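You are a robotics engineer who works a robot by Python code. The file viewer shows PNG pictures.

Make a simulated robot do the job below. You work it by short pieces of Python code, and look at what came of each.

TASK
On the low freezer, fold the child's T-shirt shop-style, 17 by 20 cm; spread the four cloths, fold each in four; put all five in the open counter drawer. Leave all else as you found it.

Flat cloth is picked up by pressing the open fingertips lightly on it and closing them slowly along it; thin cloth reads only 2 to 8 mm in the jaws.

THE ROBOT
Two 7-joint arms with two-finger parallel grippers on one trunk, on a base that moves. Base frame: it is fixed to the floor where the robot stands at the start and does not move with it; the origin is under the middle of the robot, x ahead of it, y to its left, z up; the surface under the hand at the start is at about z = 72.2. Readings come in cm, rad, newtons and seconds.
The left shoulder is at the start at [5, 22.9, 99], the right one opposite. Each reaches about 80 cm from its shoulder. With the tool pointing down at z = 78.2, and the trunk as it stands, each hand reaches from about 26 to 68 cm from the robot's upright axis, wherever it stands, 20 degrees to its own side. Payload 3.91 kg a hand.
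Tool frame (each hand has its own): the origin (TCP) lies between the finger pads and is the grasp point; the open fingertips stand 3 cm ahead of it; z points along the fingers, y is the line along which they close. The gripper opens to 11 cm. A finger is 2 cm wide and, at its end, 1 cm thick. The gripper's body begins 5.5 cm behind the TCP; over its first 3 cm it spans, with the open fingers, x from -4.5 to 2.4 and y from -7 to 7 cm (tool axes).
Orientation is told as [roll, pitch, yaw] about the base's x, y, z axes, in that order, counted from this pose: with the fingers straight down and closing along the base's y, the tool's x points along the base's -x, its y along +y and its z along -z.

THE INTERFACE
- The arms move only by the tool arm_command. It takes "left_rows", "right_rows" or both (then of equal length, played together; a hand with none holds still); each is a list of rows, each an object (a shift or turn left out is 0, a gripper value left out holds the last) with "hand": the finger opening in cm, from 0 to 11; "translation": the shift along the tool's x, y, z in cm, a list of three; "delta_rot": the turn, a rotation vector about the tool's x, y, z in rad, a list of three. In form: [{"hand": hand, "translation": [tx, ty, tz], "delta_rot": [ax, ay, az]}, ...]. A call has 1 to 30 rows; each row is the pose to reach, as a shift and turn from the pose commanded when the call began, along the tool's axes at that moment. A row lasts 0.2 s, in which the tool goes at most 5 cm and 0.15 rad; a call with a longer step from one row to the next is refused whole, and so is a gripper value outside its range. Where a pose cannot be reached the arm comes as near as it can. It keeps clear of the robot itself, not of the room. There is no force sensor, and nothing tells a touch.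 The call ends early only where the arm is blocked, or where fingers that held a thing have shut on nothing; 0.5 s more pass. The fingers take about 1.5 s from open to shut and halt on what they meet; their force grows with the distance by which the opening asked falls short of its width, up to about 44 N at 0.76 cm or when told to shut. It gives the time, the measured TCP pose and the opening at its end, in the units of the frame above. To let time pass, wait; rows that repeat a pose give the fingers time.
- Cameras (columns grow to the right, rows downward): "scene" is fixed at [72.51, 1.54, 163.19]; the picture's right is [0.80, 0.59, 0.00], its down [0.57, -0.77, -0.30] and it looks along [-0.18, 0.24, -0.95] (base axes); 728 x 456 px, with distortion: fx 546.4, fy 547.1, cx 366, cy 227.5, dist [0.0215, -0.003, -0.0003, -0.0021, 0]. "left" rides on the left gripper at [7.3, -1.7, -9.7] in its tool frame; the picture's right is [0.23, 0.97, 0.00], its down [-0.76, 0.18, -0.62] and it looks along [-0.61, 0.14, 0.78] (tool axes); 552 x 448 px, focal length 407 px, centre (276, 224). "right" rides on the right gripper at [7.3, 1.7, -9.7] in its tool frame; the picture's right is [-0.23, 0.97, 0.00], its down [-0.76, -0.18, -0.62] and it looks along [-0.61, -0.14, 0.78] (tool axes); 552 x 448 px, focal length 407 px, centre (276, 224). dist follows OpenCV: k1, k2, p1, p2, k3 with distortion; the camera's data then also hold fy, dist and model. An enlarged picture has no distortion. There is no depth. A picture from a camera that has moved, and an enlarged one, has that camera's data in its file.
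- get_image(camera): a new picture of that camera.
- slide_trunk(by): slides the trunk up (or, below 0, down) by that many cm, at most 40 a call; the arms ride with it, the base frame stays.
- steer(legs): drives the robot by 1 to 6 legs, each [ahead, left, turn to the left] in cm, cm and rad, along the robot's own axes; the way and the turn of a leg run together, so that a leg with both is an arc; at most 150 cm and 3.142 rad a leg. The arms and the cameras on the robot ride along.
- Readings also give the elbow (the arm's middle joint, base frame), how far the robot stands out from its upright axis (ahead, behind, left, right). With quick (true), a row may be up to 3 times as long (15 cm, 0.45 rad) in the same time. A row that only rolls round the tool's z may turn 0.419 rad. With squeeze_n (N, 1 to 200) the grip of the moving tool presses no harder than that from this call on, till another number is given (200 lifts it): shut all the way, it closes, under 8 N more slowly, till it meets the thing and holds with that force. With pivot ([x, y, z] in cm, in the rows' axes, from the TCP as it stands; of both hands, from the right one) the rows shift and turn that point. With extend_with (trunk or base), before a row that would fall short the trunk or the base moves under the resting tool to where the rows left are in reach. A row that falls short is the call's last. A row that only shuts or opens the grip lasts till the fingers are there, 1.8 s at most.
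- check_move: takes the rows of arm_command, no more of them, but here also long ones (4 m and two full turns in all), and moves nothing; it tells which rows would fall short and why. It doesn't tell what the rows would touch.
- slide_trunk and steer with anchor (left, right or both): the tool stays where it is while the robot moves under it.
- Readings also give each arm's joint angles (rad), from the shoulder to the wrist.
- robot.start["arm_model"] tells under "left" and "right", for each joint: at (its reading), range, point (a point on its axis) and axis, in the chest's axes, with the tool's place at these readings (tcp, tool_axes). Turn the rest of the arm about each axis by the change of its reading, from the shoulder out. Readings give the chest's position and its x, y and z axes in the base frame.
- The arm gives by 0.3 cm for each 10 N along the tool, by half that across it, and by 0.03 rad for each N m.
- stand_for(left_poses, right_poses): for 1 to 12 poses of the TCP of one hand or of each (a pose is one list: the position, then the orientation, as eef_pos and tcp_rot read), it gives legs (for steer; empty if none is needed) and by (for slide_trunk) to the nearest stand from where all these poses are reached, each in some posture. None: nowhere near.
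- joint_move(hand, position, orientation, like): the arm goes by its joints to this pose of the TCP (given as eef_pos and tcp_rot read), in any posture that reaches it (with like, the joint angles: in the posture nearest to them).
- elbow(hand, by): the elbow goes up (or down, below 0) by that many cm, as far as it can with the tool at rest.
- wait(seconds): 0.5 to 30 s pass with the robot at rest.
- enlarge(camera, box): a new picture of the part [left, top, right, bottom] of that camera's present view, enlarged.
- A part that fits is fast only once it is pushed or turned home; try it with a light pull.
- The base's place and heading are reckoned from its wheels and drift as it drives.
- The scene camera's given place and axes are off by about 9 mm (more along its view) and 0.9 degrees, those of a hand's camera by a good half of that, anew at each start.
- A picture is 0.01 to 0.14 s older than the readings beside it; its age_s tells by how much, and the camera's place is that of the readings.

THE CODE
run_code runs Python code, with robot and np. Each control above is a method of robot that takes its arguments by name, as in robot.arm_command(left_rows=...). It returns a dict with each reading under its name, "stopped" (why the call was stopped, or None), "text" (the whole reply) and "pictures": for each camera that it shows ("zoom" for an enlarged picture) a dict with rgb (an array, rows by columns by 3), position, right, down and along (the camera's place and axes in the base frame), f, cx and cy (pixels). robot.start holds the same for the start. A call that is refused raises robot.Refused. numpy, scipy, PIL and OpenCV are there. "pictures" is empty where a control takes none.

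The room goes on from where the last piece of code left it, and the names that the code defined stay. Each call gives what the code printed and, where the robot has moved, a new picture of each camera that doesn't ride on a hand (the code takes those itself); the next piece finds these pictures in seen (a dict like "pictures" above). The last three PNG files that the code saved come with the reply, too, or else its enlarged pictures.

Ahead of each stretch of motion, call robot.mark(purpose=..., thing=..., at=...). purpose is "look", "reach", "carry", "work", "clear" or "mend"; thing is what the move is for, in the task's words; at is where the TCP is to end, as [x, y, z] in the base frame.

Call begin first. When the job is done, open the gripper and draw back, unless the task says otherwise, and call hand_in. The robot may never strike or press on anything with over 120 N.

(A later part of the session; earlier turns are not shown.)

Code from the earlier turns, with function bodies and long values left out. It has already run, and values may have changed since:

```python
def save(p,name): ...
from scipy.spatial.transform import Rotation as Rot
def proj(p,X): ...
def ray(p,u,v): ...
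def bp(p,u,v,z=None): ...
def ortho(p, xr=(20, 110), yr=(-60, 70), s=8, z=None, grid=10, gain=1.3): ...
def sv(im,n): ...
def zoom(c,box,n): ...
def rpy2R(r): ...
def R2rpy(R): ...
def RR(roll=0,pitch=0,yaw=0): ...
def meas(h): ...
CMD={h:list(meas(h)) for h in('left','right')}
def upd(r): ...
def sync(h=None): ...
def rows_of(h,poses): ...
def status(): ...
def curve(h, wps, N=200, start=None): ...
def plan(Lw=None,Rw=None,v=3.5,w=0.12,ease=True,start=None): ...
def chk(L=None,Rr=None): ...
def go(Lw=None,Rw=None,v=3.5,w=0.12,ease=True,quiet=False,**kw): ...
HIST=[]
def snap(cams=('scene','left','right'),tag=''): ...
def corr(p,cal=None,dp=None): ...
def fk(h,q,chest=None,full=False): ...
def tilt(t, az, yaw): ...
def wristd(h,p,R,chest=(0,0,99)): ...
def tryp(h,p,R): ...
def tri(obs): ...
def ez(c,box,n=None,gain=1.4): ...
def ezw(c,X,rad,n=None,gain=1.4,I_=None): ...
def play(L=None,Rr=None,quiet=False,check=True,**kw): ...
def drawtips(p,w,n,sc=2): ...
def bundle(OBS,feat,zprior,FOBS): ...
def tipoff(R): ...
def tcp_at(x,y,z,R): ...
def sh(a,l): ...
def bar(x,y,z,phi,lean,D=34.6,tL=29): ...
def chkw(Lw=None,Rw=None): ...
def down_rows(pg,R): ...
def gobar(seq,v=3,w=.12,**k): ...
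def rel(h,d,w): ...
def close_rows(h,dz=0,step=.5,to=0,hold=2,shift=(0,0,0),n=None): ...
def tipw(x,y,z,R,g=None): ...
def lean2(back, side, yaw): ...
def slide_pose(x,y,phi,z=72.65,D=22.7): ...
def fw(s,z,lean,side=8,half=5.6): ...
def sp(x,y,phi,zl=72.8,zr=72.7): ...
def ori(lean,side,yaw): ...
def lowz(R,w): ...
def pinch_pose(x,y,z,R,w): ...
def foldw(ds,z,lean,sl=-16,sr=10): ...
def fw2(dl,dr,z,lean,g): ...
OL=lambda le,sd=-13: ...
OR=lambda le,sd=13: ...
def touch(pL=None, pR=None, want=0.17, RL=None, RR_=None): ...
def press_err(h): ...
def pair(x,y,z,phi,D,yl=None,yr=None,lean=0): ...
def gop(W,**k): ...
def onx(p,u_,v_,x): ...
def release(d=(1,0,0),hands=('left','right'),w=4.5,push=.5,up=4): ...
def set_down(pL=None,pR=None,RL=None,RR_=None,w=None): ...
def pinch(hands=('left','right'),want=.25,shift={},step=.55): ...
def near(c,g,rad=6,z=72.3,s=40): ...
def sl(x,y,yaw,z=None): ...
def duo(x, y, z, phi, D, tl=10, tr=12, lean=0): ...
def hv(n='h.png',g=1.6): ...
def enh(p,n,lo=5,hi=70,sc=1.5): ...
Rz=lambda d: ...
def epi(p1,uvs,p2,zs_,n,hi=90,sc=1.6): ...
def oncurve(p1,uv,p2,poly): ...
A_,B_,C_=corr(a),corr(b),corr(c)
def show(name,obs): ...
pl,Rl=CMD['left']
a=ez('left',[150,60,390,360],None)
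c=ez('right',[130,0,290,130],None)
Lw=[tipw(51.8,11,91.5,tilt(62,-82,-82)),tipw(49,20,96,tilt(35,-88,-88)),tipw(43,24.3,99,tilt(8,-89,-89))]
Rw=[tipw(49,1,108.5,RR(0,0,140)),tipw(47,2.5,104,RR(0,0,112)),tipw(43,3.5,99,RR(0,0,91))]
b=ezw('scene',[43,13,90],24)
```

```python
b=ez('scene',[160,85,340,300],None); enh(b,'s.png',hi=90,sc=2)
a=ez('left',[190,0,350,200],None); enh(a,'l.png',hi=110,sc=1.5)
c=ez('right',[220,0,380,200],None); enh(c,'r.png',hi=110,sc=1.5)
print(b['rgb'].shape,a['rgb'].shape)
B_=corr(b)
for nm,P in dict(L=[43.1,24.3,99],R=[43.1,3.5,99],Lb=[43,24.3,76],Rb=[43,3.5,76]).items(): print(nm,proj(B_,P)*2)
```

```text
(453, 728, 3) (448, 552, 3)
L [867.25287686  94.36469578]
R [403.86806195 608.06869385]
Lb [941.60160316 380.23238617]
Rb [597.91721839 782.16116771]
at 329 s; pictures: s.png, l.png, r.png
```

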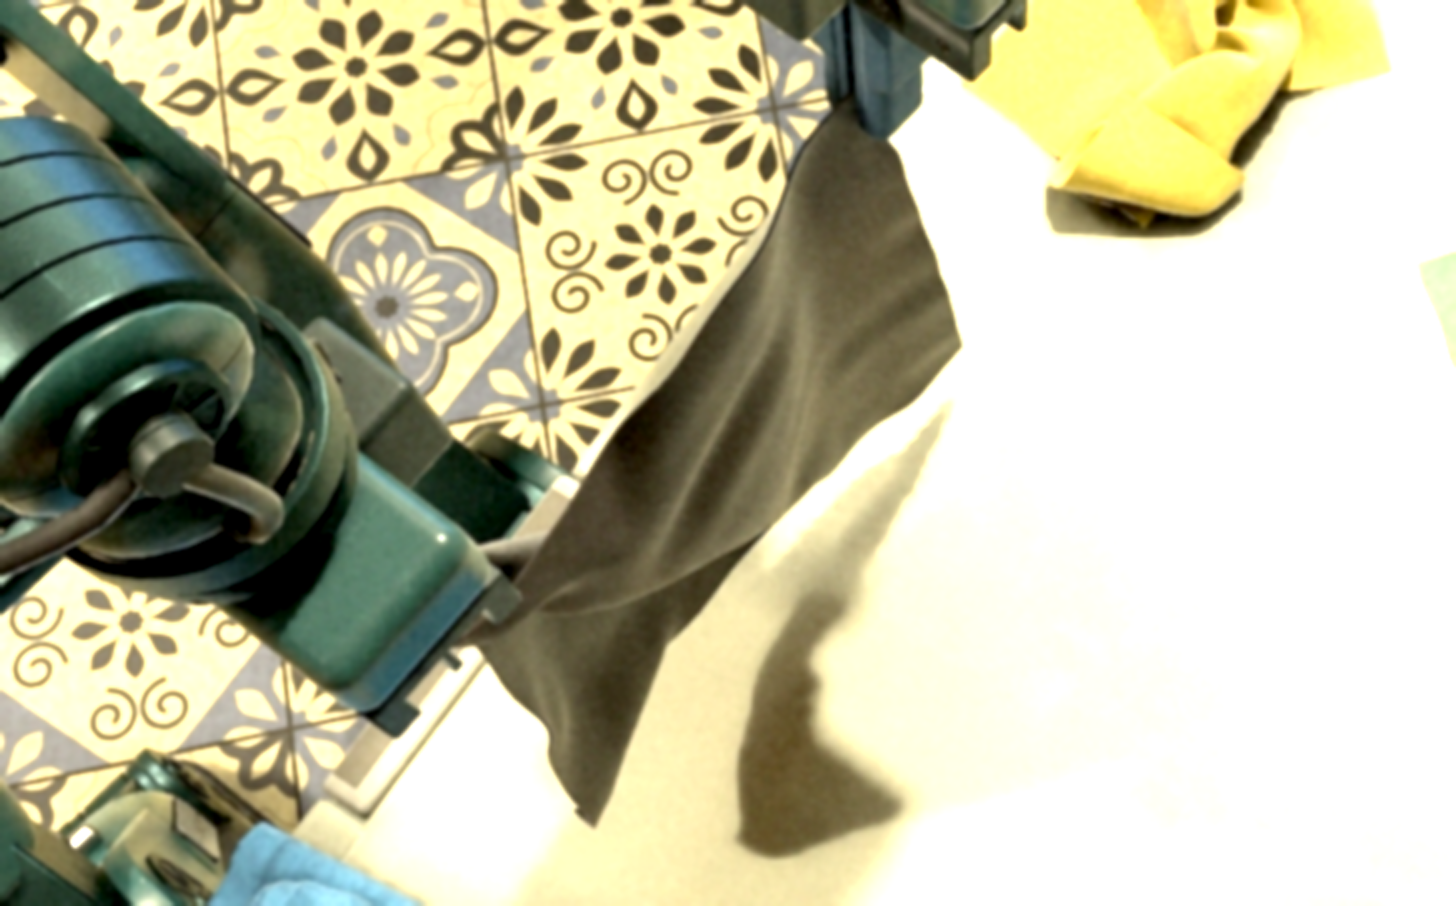

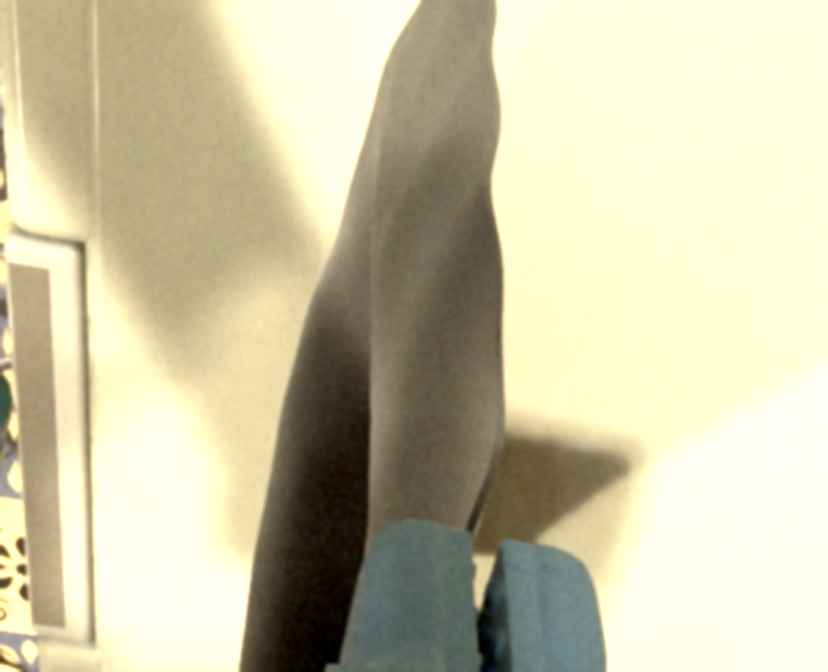

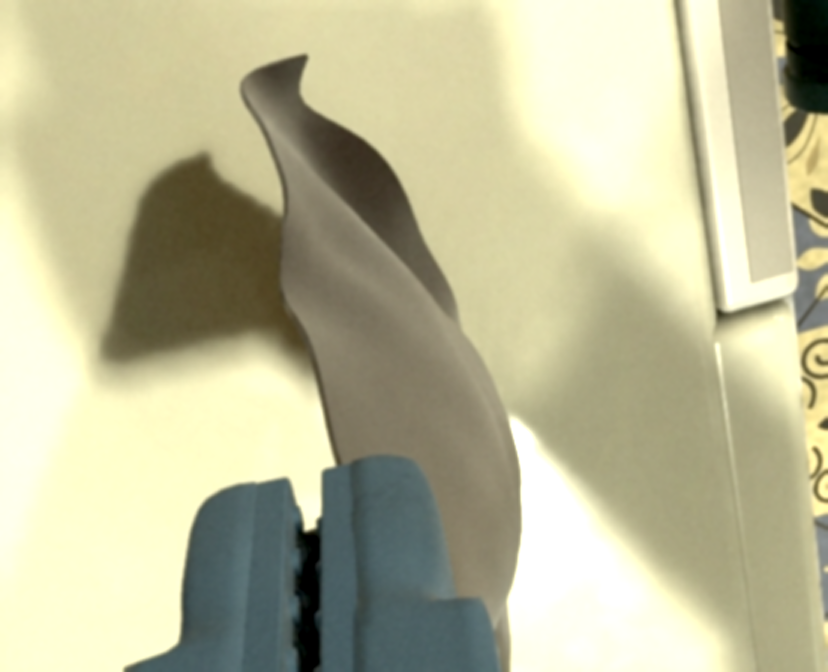

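```python
def P2(x,y,z,D,tl=8,tr=0,lean=0,phi=90):
    u_=np.array([np.cos(np.radians(phi)),np.sin(np.radians(phi)),0]); M=np.array([x,y,z]); Q=Rot.from_rotvec(-np.radians(lean)*u_).as_matrix()
    return tipw(*(M+D/2*u_),Q@tilt(tl,phi+180,phi-180)),tipw(*(M-D/2*u_),Q@tilt(tr,phi,phi))
W=[P2(31,14,98.5,21.6,8,2),P2(28.5,14,91,21.8,8,4),P2(36,14,82,21.8,8,8),P2(46,14,76.5,21.9,8,12),P2(56.5,14,73.4,21.9,8,14)]
print(chkw([w[0] for w in W],[w[1] for w in W]))
print(P2(56.5,14,73.4,21.9,8,14,lean=10)[0][1][:,2])
```

```text
left hand would fall short: row 2 (row 2: joint 4 at its end (1 is at the shoulder); short by 2.1 cm and 0.0 rad; another posture of the arm reaches the last pose; with extend_with the robot looks for a place from which the rows are in reach)
[ 0.17195825 -0.1391731  -0.97522367]
at 329 s; pictures: scene
```

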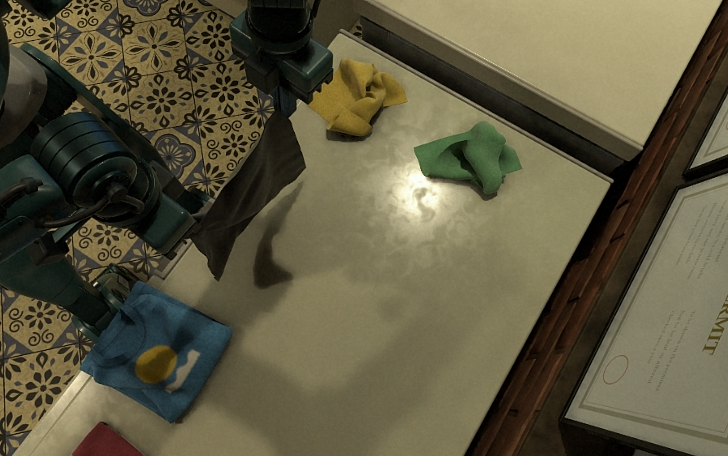

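```python
W=[P2(31,14,98.5,21.6,8,2,-12),P2(28.5,14,91,21.8,8,4,-18),P2(36,14,82,21.8,8,8,-15),P2(46,14,76.5,21.9,8,12,-10),P2(56.5,14,73.4,21.9,8,16,-4)]
L,Rr=plan([w[0] for w in W],[w[1] for w in W],v=2.8)
t=chk(L,Rr); print(t,len(L))
if 'every row' in t:
    robot.mark(purpose='work',thing='brown cloth',at=[56.5,25,76.3])
    play(L,Rr)
    I=snap(); hv('h.png',1.6)
    sv(ortho(corr(I['scene']),(28,66),(-4,34),s=22,z=72.3,grid=2,gain=1.8),'o.png')
```

```text
every row is in reach 20
  left pos [56.78 25.32 76.4 ] rpy [ -4.3  -8.  -89.6] w 0.16 err [ 0.08 -0.04  0.09] aerr 0.006 elb [30.71, 38.7, 100.7]
  right pos [56.75  2.27 76.28] rpy [  4.4 -15.7  88.6] w 0.18 err [0.05 0.03 0.05] aerr 0.007 elb [39.09, -23.88, 104.8]
  t 333.7 chest [3.84, -3.69, 111.05] base [4.16, -3.47, 0.001]
at 334 s; pictures: scene, h.png, o.png
```

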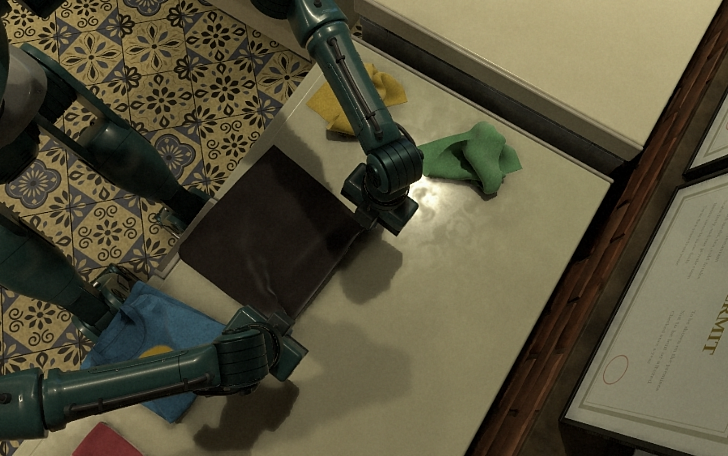

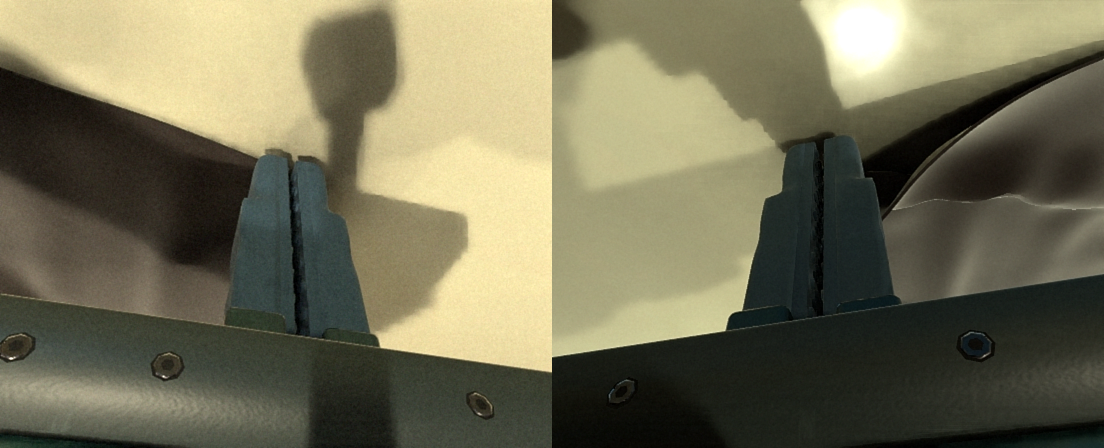

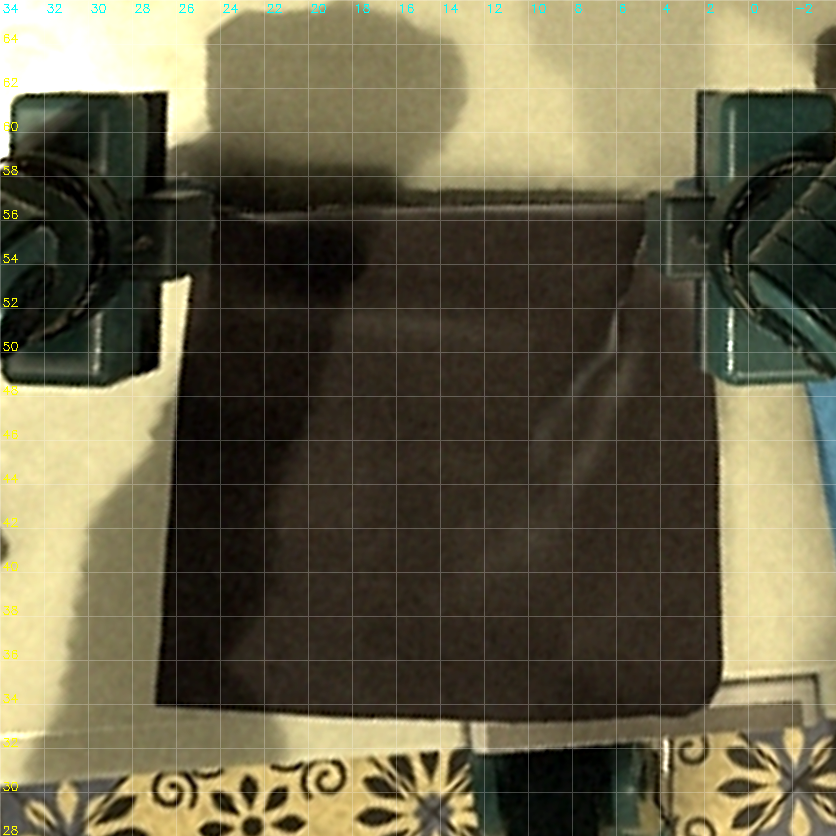

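```python
b=ezw('scene',[35,3,72.5],6); enh(b,'s.png',hi=90,sc=1.3)
c=ezw('right',[35,3,72.5],8) if proj(corr(I['right']),[35,3,72.5])[0]<552 else None
print(proj(corr(I['right']),[35,3,72.5]),proj(corr(I['left']),[35,3,72.5]))
enh(I['right'],'r.png',hi=100,sc=1.6)
```

```text
[948.1873676  -34.72637688] [-78.66408355 330.79989697]
at 334 s; pictures: s.png, r.png
```

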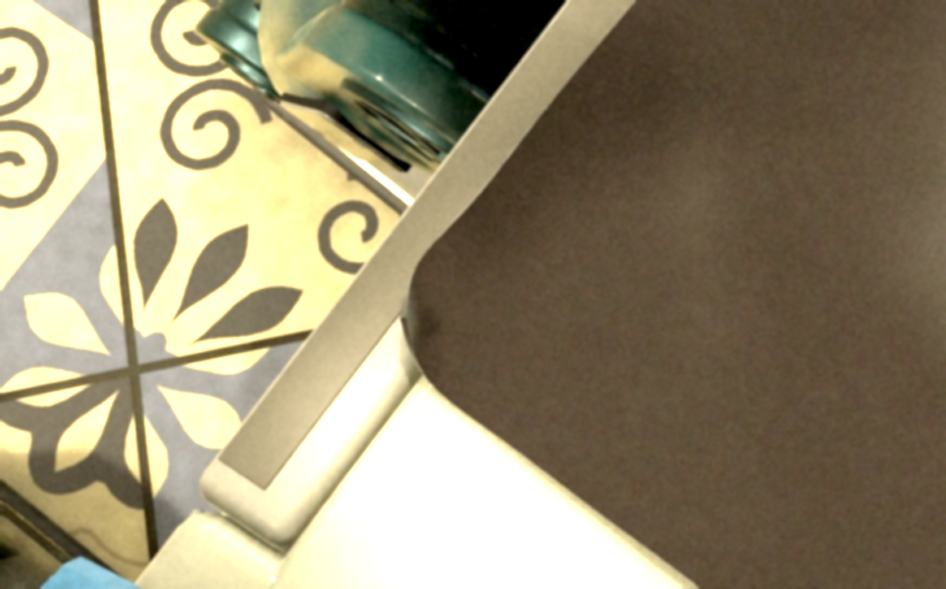

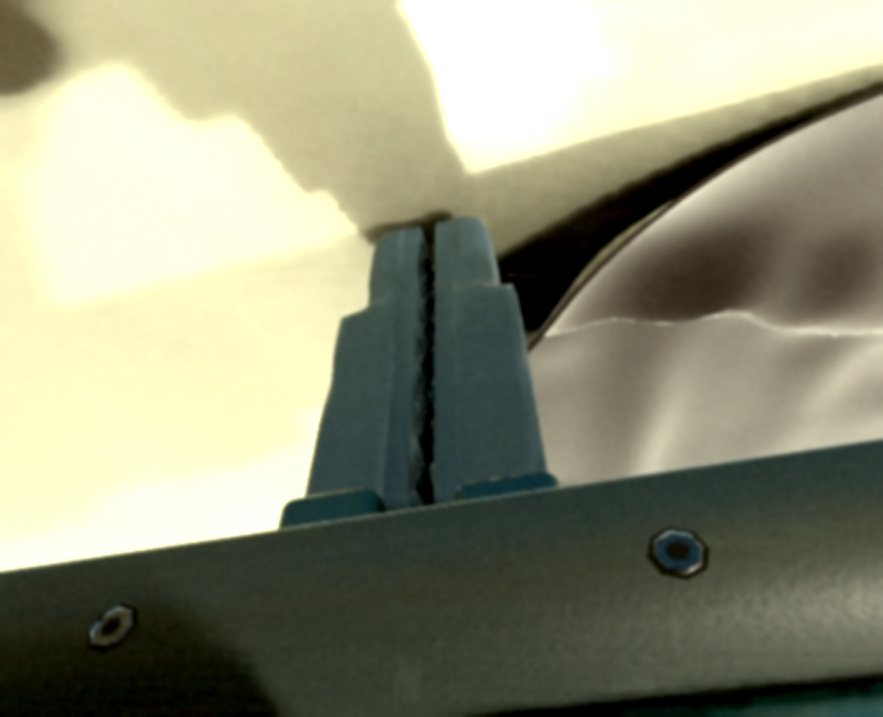

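```python
W=[P2(58.0,14,73.0,21.9,8,18,-3)]
L,Rr=plan([w[0] for w in W],[w[1] for w in W],v=2.0)
T={}
for h,X in(('left',L),('right',Rr)):
    p,R,_=X[-1]
    T[h]=X+[(p+np.array([dx,dy*(1 if h=='left' else -1),dz]),R,w) for dx,dy,dz,w in((.4,0,0,1.2),(.9,.1,.1,2.3),(1.3,.4,.3,3.0),(1.3,1.3,1.4,3.2),(.8,2,3.6,3.4),(0,2.4,6,3.6))]
t=chk(T['left'],T['right']); print(t)
if 'every row' in t:
    robot.mark(purpose='clear',thing='brown cloth',at=[58,27,82])
    play(T['left'],T['right'])
    I=snap(); hv('h.png',1.6)
    sv(ortho(corr(I['scene']),(28,66),(-4,34),s=22,z=72.3,grid=2,gain=1.8),'o.png')
```

```text
every row is in reach
  left pos [58.19 27.78 81.88] rpy [ -3.1  -8.1 -89.8] w 3.65 err [ 0.04  0.02 -0.04] aerr 0.005 elb [30.79, 39.81, 103.18]
  right pos [58.2  -0.29 81.81] rpy [  3.  -17.8  89. ] w 3.67 err [ 0.05 -0.03  0.01] aerr 0.004 elb [39.79, -27.6, 107.99]
  t 336.0 chest [3.82, -3.69, 110.9] base [4.17, -3.47, 0.001]
at 336 s; pictures: scene, h.png, o.png
```

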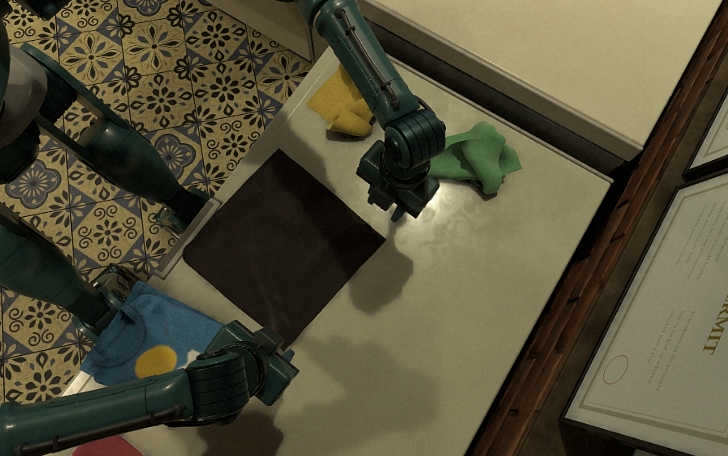

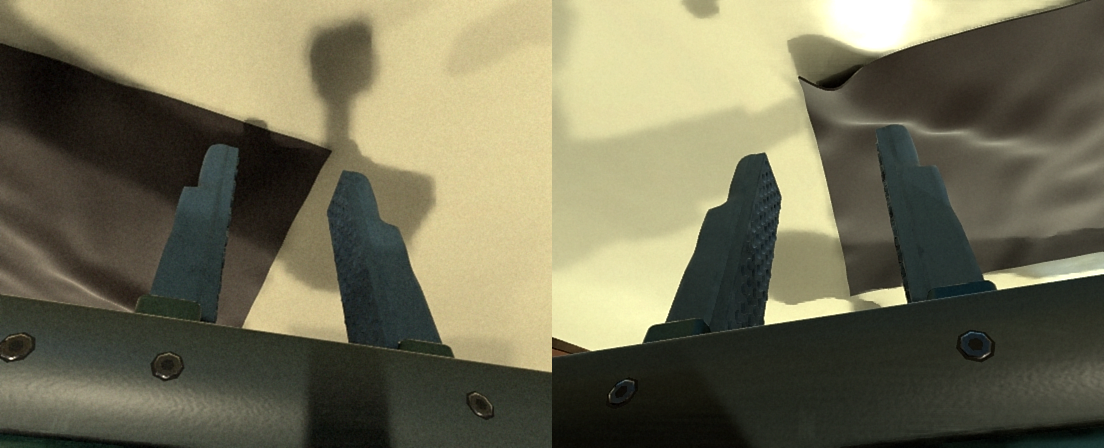

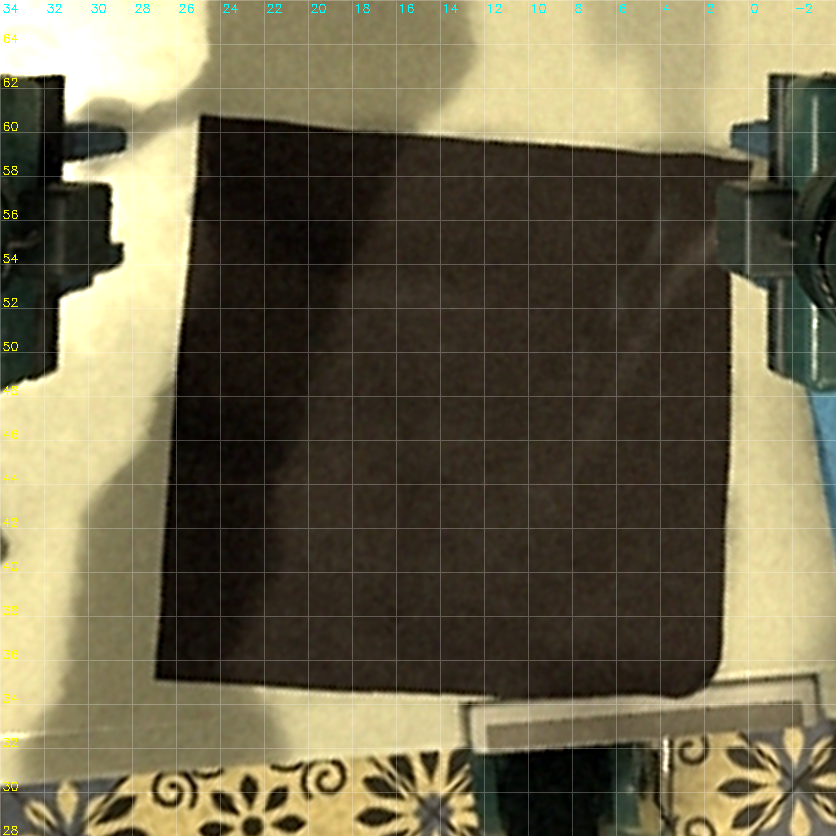

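```python
phi=86.4
gL=np.array([47.9,24.5]); gR=np.array([46.5,2.3])
RL=tilt(0,phi+180,phi-180); RRr=tilt(0,phi,phi)
offR=np.array([.4,-.35])
pL=pinch_pose(*gL,72.35,RL,5.2); pR=pinch_pose(*(gR+offR),72.35,RRr,5.2)
robot.mark(purpose='reach',thing='brown cloth',at=list(np.round(pL,1)))
go([(pL+[2.5,.5,5],RL,5.0),(pL+[0,0,3],RL,5.2)],[(pR+[2.5,-.5,5],RRr,5.0),(pR+[0,0,3],RRr,5.2)],v=3)
I=snap()
sv(np.hstack([near('left',gL),near('right',gR)]),'n.png')
sv(ortho(corr(I['scene']),(28,66),(-4,34),s=22,z=72.3,grid=2,gain=1.8),'o.png')
```

```text
left pos [47.9  24.5  78.27] rpy [ -0.1  -0.2 -93.6] w 5.0 err [ 0.    0.   -0.03] aerr 0.004 elb [25.59, 44.01, 102.42]
  right pos [46.94  1.97 78.29] rpy [-0.1  0.  86.3] w 5.02 err [ 0.04  0.02 -0.01] aerr 0.003 elb [39.8, -23.8, 111.11]
  t 337.6 chest [3.83, -3.69, 110.89] base [4.17, -3.47, 0.001]
at 338 s; pictures: scene, n.png, o.png
```

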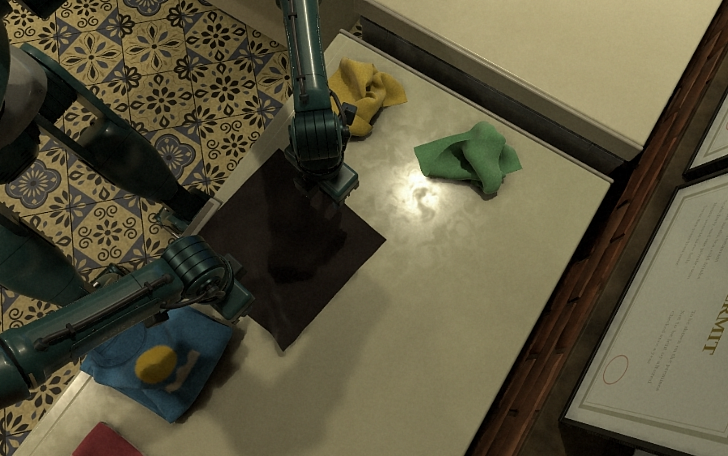

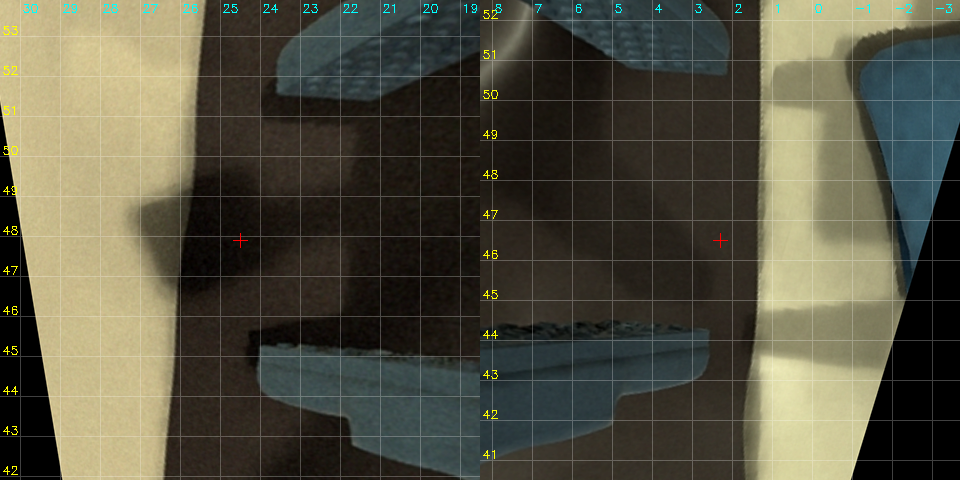

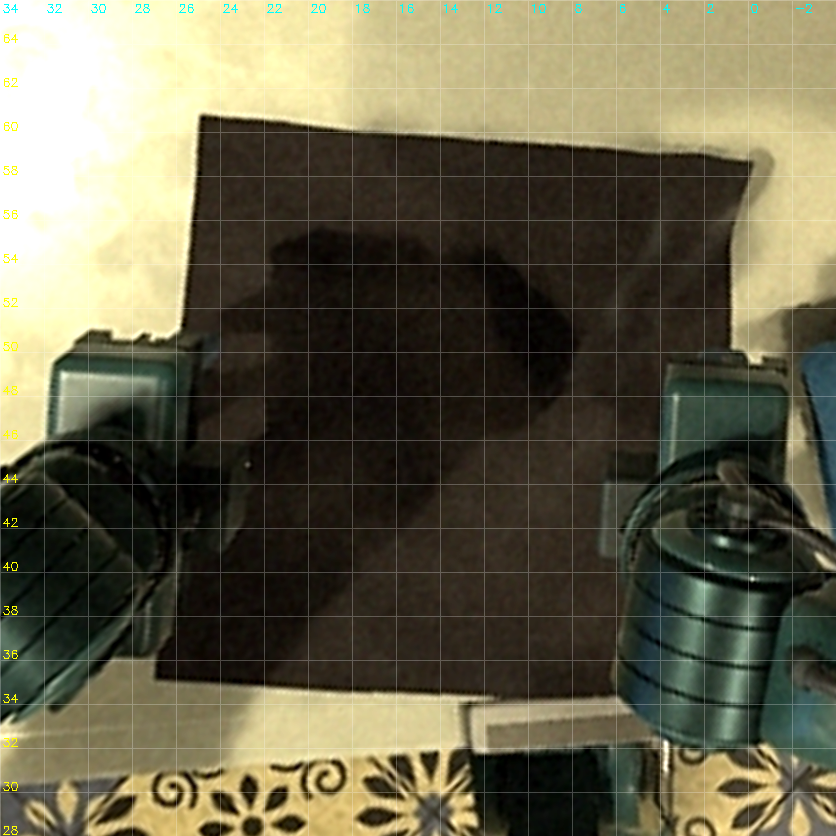

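```python
o1=ortho(corr(I['left']),(30,64),(-2,30),s=20,z=72.3,grid=2,gain=1.8); o2=ortho(corr(I['right']),(30,64),(-2,30),s=20,z=72.3,grid=2,gain=1.8)
sv(np.hstack([o1,o2]),'o.png'); hv('h.png',1.6)
```

```text
at 338 s; pictures: o.png, h.png
```

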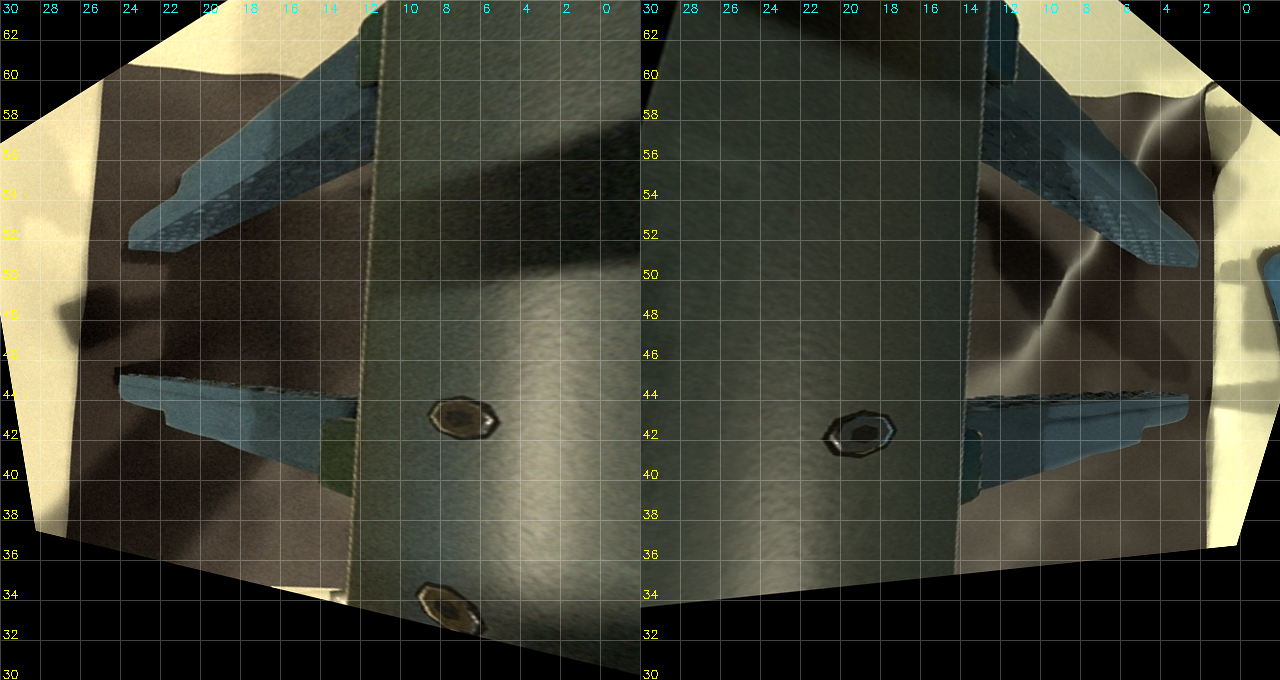

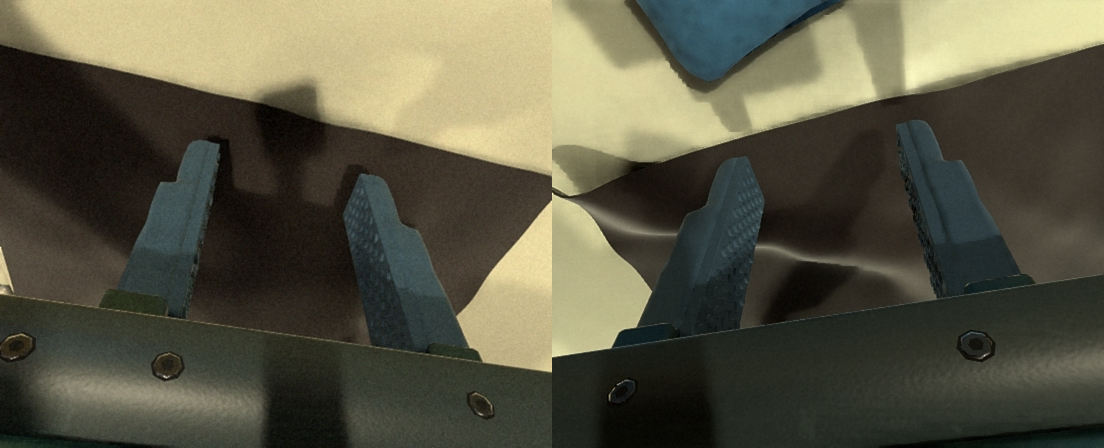

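```python
sync()
gR=np.array([46.55,2.7]); gL=np.array([47.95,24.45])
pL=pinch_pose(*gL,72.35,RL,5.2); pR=pinch_pose(*gR,72.35,RRr,5.2)
robot.mark(purpose='reach',thing='brown cloth',at=list(np.round(pL,1)))
set_down(pL,pR,RL,RRr)
ok=pinch(); print(ok)
I=snap(); hv('h.png',1.6)
```

```text
left press 0.26 dz 0.01 z 75.56
right press 0.21 dz -0.04 z 75.51
  left pos [48.02 24.43 75.55] rpy [  0.2   0.2 -93.8] w 0.23 err [ 0.07 -0.02  0.24] aerr 0.007 elb [25.71, 43.38, 101.19]
  right pos [46.6   2.69 75.5 ] rpy [ 0.1  0.  86.4] w 0.23 err [ 0.05 -0.01  0.24] aerr 0.002 elb [39.61, -22.7, 108.89]
  t 343.6 chest [3.77, -3.71, 110.9] base [4.17, -3.47, 0.001]
True
at 344 s; pictures: scene, h.png
```

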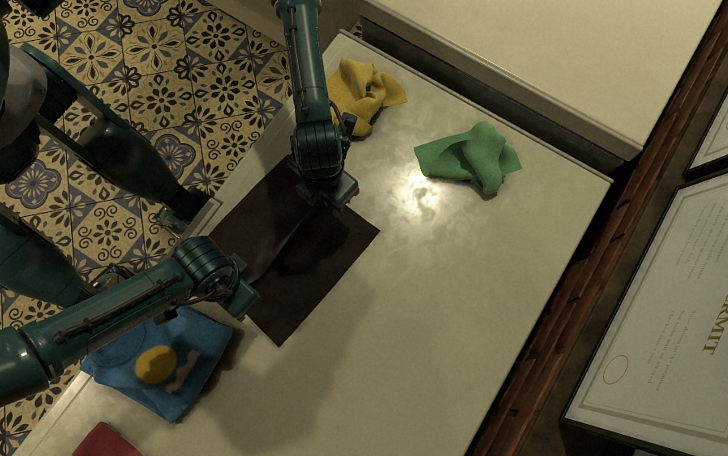

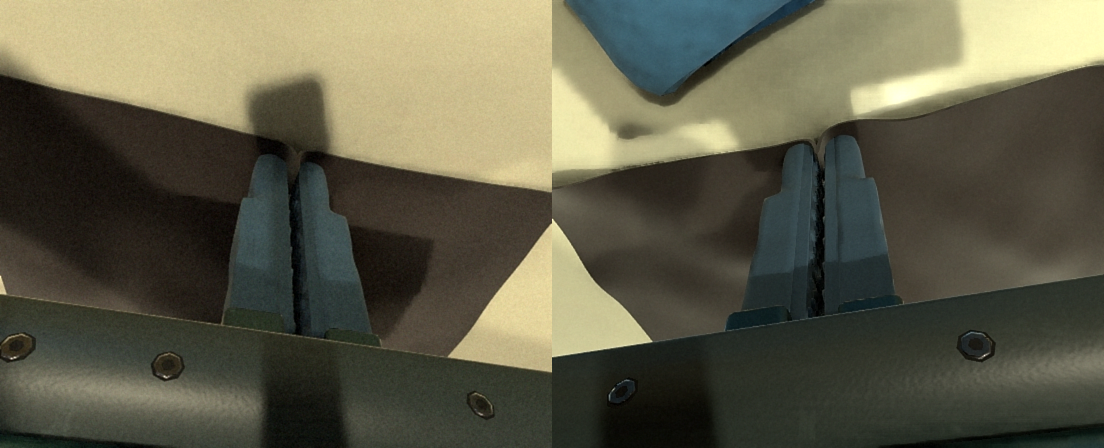

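```python
D=float(np.linalg.norm(gL-gR)); M=(gL+gR)/2; print(D,M)
robot.mark(purpose='work',thing='brown cloth',at=[31,24.5,88])
W=[P2(M[0],M[1],76,D,0,0,0,phi),P2(M[0]-1,M[1],83,D+.1,0,0,0,phi),P2(42,14,86.5,D+.2,0,0,-5,89),P2(31,14.3,86,D+.2,0,0,-12,92)]
gop(W,v=2.8)
upd(robot.wait(seconds=.6))
I=snap(); hv('h.png',1.8)
b=ezw('scene',[33,14,78],19); enh(b,'s.png',hi=110,sc=1.5)
```

```text
21.795010896992 [47.25  13.575]
  left pos [31.23 25.25 88.9 ] rpy [-11.9   0.3 -88.2] w 0.23 err [ 0.   -0.06  0.01] aerr 0.007 elb [16.81, 49.1, 108.08]
  right pos [32.06  3.32 88.97] rpy [11.9  0.3 91.8] w 0.23 err [ 0.06 -0.01  0.08] aerr 0.006 elb [39.2, -24.68, 117.29]
  t 346.3 chest [3.82, -3.69, 110.91] base [4.17, -3.47, 0.001]
at 348 s; pictures: scene, h.png, s.png
```

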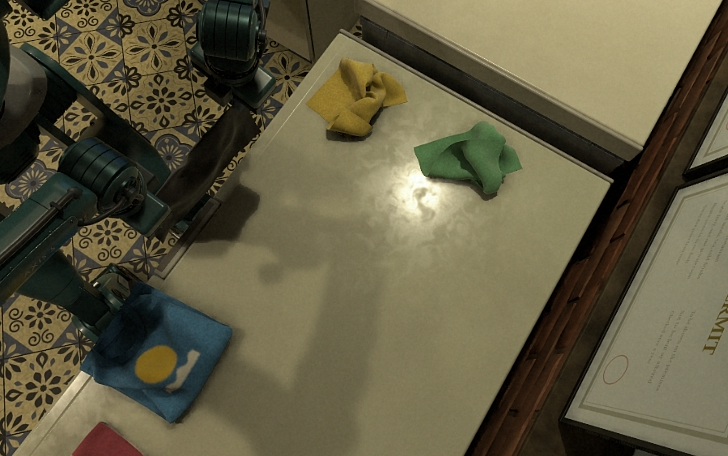

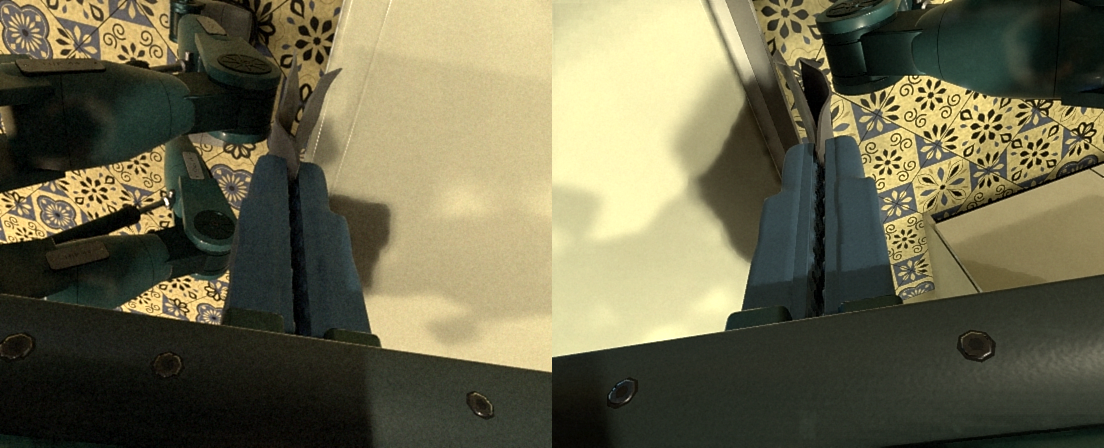

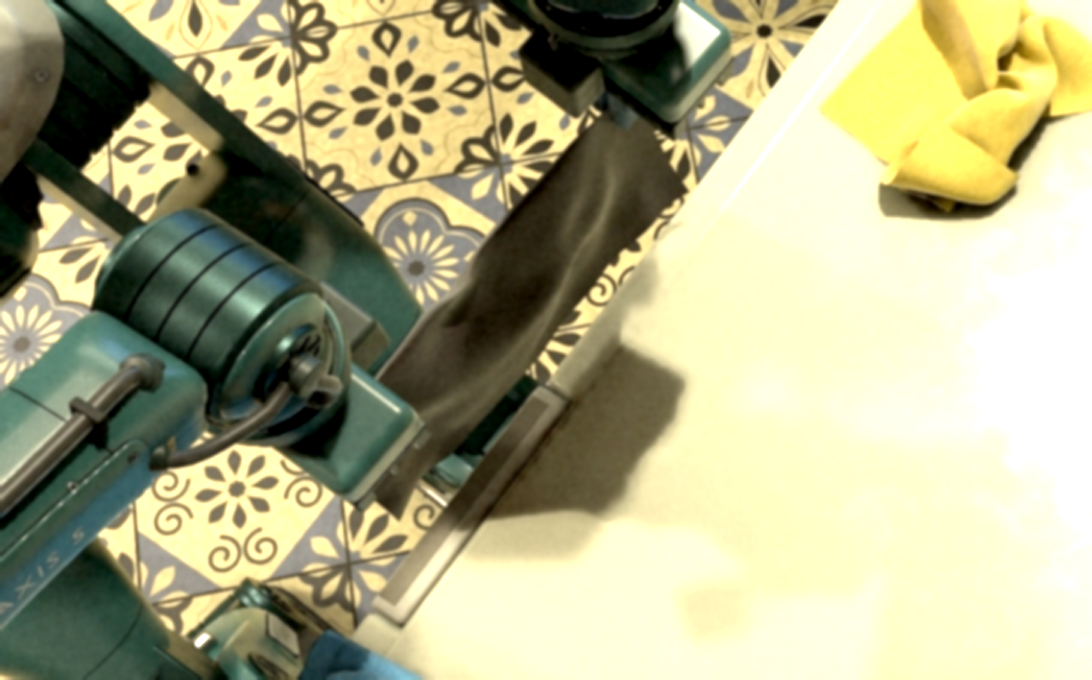

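```python
a=ez('left',[240,40,380,180],None); enh(a,'l.png',hi=110,sc=1.4)
c=ez('right',[190,30,330,170],None); enh(c,'r.png',hi=110,sc=1.4)
```

```text
at 348 s; pictures: l.png, r.png
```

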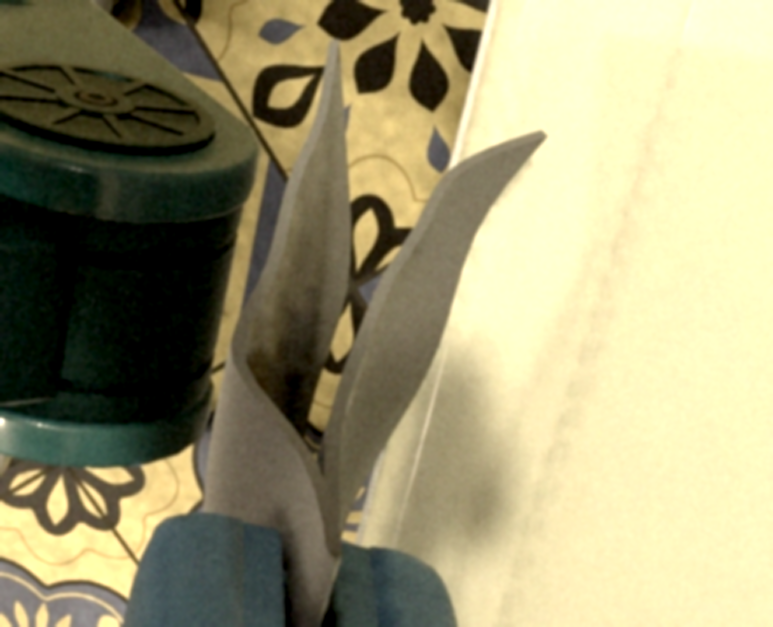

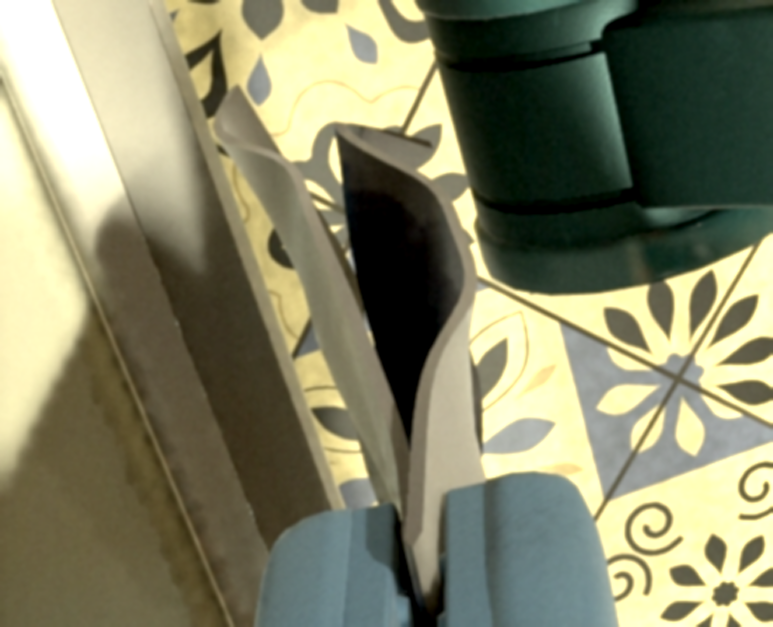

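```python
robot.mark(purpose='work',thing='brown cloth',at=[47.5,25,76])
W=[P2(28.3,14.3,84.5,D+.2,0,0,-16,93),P2(28.5,14.3,79,D+.2,0,0,-18,93),P2(35,14.3,76,D+.2,0,0,-20,92),P2(42,14.3,74.5,D+.2,0,3,-22,91),P2(46.8,14.3,73.3,D+.2,0,6,-22,90)]
gop(W,v=2.5)
I=snap(); hv('h.png',1.8)
sv(ortho(corr(I['scene']),(28,56),(-4,34),s=22,z=72.4,grid=2,gain=2),'o.png')
```

```text
left pos [47.94 25.3  76.11] rpy [-22.    0.1 -90.1] w 0.23 err [0.03 0.   0.07] aerr 0.003 elb [29.79, 39.79, 101.11]
  right pos [47.9   2.94 76.05] rpy [22.3 -5.5 87.8] w 0.23 err [ 0.   -0.05  0.03] aerr 0.003 elb [38.81, -21.89, 104.39]
  t 350.9 chest [3.83, -3.68, 111.17] base [4.17, -3.47, 0.001]
at 351 s; pictures: scene, h.png, o.png
```

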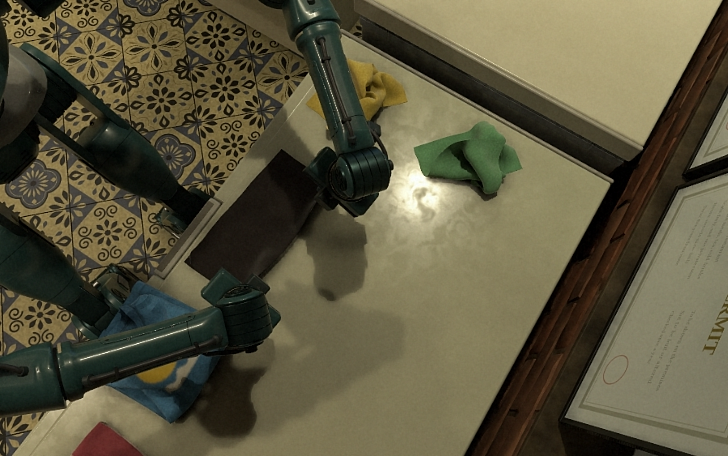

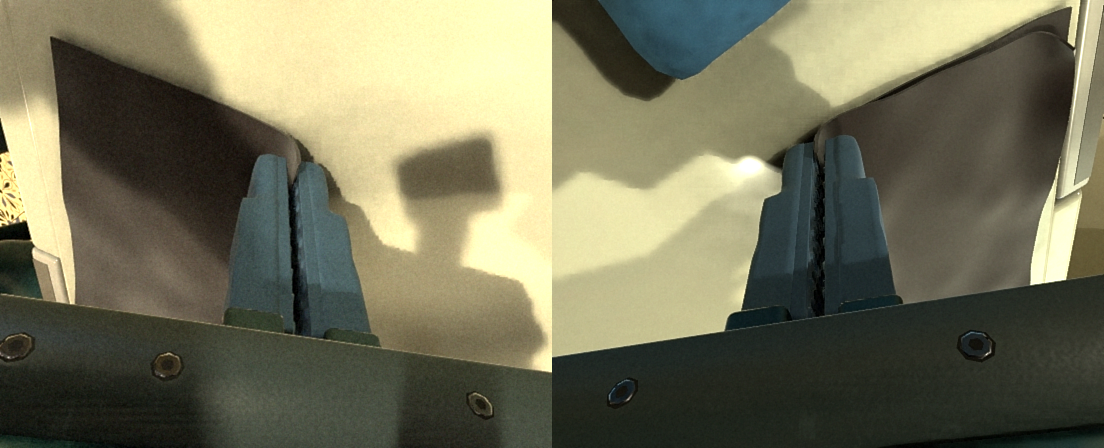

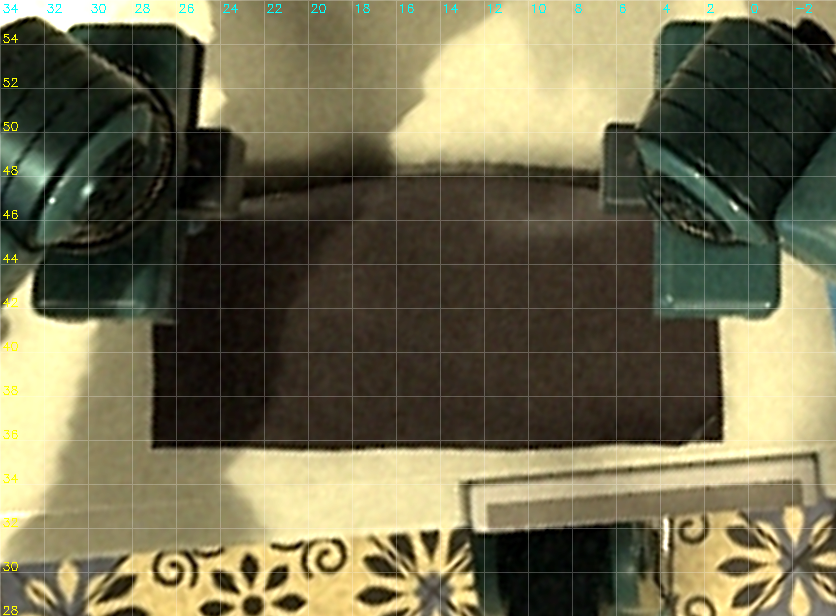

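```python
robot.mark(purpose='clear',thing='brown cloth',at=[50.5,25,81])
T=release((1,0,0),w=4.2,push=.8,up=5)
for h in T: T[h]=[(p+[0,0,.3 if i>0 else 0],R,g) for i,(p,R,g) in enumerate(T[h])]
play(T['left'],T['right'])
I=snap(); hv('h.png',1.8)
sv(ortho(corr(I['scene']),(28,56),(-4,34),s=22,z=72.4,grid=2,gain=2),'o.png')
print(len(HIST))
for i,p in enumerate(HIST):
    if p['cam']!='scene' and p['along'][2]>-0.72: print(i,p['cam'],np.round(p['position'],1),np.round(p['along'],2))
```

```text
left pos [50.97 25.35 81.37] rpy [-22.    0.1 -90.1] w 4.19 err [0.   0.05 0.03] aerr 0.003 elb [31.59, 38.91, 103.2]
  right pos [51.02  2.97 81.32] rpy [22.3 -5.5 87.9] w 4.23 err [ 0.06 -0.02 -0.  ] aerr 0.004 elb [39.11, -20.68, 107.11]
  t 352.5 chest [3.86, -3.69, 110.99] base [4.16, -3.47, 0.001]
232
10 left [ 38.3 -11.8  98.5] [ 0.77 -0.28 -0.57]
12 left [ 44.9 -23.   80.3] [ 0.83 -0.42 -0.37]
14 left [ 44.3 -23.   90.3] [ 0.83 -0.41 -0.37]
17 left [ 60.4  22.3 110.6] [ 0.95  0.31 -0.04]
20 left [51.2  9.2 93.1] [ 0.88  0.24 -0.41]
23 left [51.2  9.2 93.1] [ 0.88  0.23 -0.41]
26 left [62.8 -2.  80.7] [ 0.89  0.24 -0.39]
29 left [62.8 -2.  80.7] [ 0.89  0.24 -0.39]
32 left [61.9 -3.5 90. ] [ 0.89  0.25 -0.39]
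35 left [ 35.4 -10.4 112.7] [-0.13  0.9  -0.41]
38 left [66.6 -9.2 81.4] [-0.1   0.9  -0.41]
52 left [59.6  4.6 85.5] [ 0.1  -0.79 -0.6 ]
67 left [63.7  7.2 83.2] [ 0.27 -0.77 -0.58]
68 right [ 67.9 -23.7  83.9] [ 0.03  0.76 -0.65]
69 left [63.6  7.1 83.3] [ 0.27 -0.77 -0.58]
70 right [ 68.  -23.7  83.9] [ 0.03  0.76 -0.65]
72 left [45.5  2.5 97.1] [ 0.5  -0.64 -0.59]
73 right [ 49.7 -26.1  97. ] [ 0.27  0.76 -0.59]
75 left [29.4 -0.2 82.8] [ 0.69 -0.61 -0.4 ]
76 right [ 33.3 -28.7  82.8] [ 0.46  0.79 -0.4 ]
78 left [29.5 -0.1 85.4] [ 0.56 -0.63 -0.54]
79 right [ 34.  -28.6  85.3] [ 0.33  0.77 -0.54]
80 left [40.5  1.8 86.5] [ 0.26 -0.74 -0.62]
81 right [ 46.7 -27.2  86.8] [ 0.01  0.78 -0.62]
83 left [32.7  0.6 87.3] [ 0.29 -0.73 -0.62]
84 right [ 37.3 -28.6  87.4] [ 0.05  0.79 -0.62]
149 left [58.  18.1 88.1] [-0.7  -0.17 -0.69]
150 right [28.4 16.8 87.4] [ 0.77 -0.11 -0.63]
152 left [ 58.8  18.2 100.1] [-0.69 -0.23 -0.69]
153 right [28.9 13.9 99.2] [ 0.78 -0.03 -0.62]
155 left [ 37.  -16.3  81.8] [ 0.48 -0.75 -0.45]
156 right [ 37.7 -46.7  81.7] [ 0.47  0.75 -0.46]
164 left [ 40.3  18.5 119.3] [ 0.73  0.14 -0.67]
167 left [ 40.3  18.5 119.3] [ 0.73  0.14 -0.67]
168 right [30.6 -1.  87.3] [ 0.68  0.73 -0.  ]
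170 left [ 40.3  18.5 119.3] [ 0.73  0.14 -0.67]
171 right [29.3 -0.4 89.5] [0.8  0.6  0.07]
173 left [ 57.6  -1.1 119.4] [-0.2   0.72 -0.67]
174 right [38.6 -0.8 88.3] [0.74 0.35 0.58]
176 left [ 57.6  -1.1 119.4] [-0.2   0.72 -0.67]
177 right [45.8  4.2 87.2] [0.77 0.25 0.58]
180 right [ 44.6   0.2 108. ] [ 0.75  0.66 -0.07]
182 left [31.8 39.5 93.2] [ 0.72 -0.7   0.05]
183 right [ 49.7   3.1 120.4] [ 0.28  0.75 -0.6 ]
185 left [32.5 17.3 86.2] [ 0.83 -0.41  0.38]
188 left [46.  22.5 85. ] [ 0.36 -0.86  0.37]
191 left [46.  22.5 85. ] [ 0.36 -0.86  0.37]
194 left [48.8 14.3 83.3] [ 0.31 -0.8   0.5 ]
197 left [ 41.2  33.2 110.5] [ 0.15 -0.71 -0.69]
200 left [48.7 14.  82.1] [ 0.31 -0.78  0.55]
201 right [ 57.5  -4.5 122.9] [-0.59  0.37 -0.72]
203 left [48.7 14.  82.1] [ 0.31 -0.78  0.55]
204 right [ 57.5  -4.5 122.9] [-0.59  0.37 -0.72]
206 left [48.4 13.9 82.1] [ 0.31 -0.78  0.55]
207 right [ 57.5  -4.5 122.9] [-0.59  0.37 -0.72]
209 left [ 41.3  33.3 110.5] [ 0.15 -0.71 -0.69]
212 left [55.7 33.9 85.1] [ 0.09 -0.71 -0.7 ]
213 right [55.6 -7.4 83.8] [ 0.1  0.8 -0.6]
215 left [57.  36.3 90.5] [ 0.1  -0.71 -0.7 ]
216 right [ 56.9 -10.2  88.9] [ 0.12  0.82 -0.56]
228 right [49.8 -5.4 84.9] [-0.14  0.68 -0.72]
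231 right [52.9 -5.3 90.2] [-0.14  0.68 -0.72]
at 352 s; pictures: scene, h.png, o.png
```

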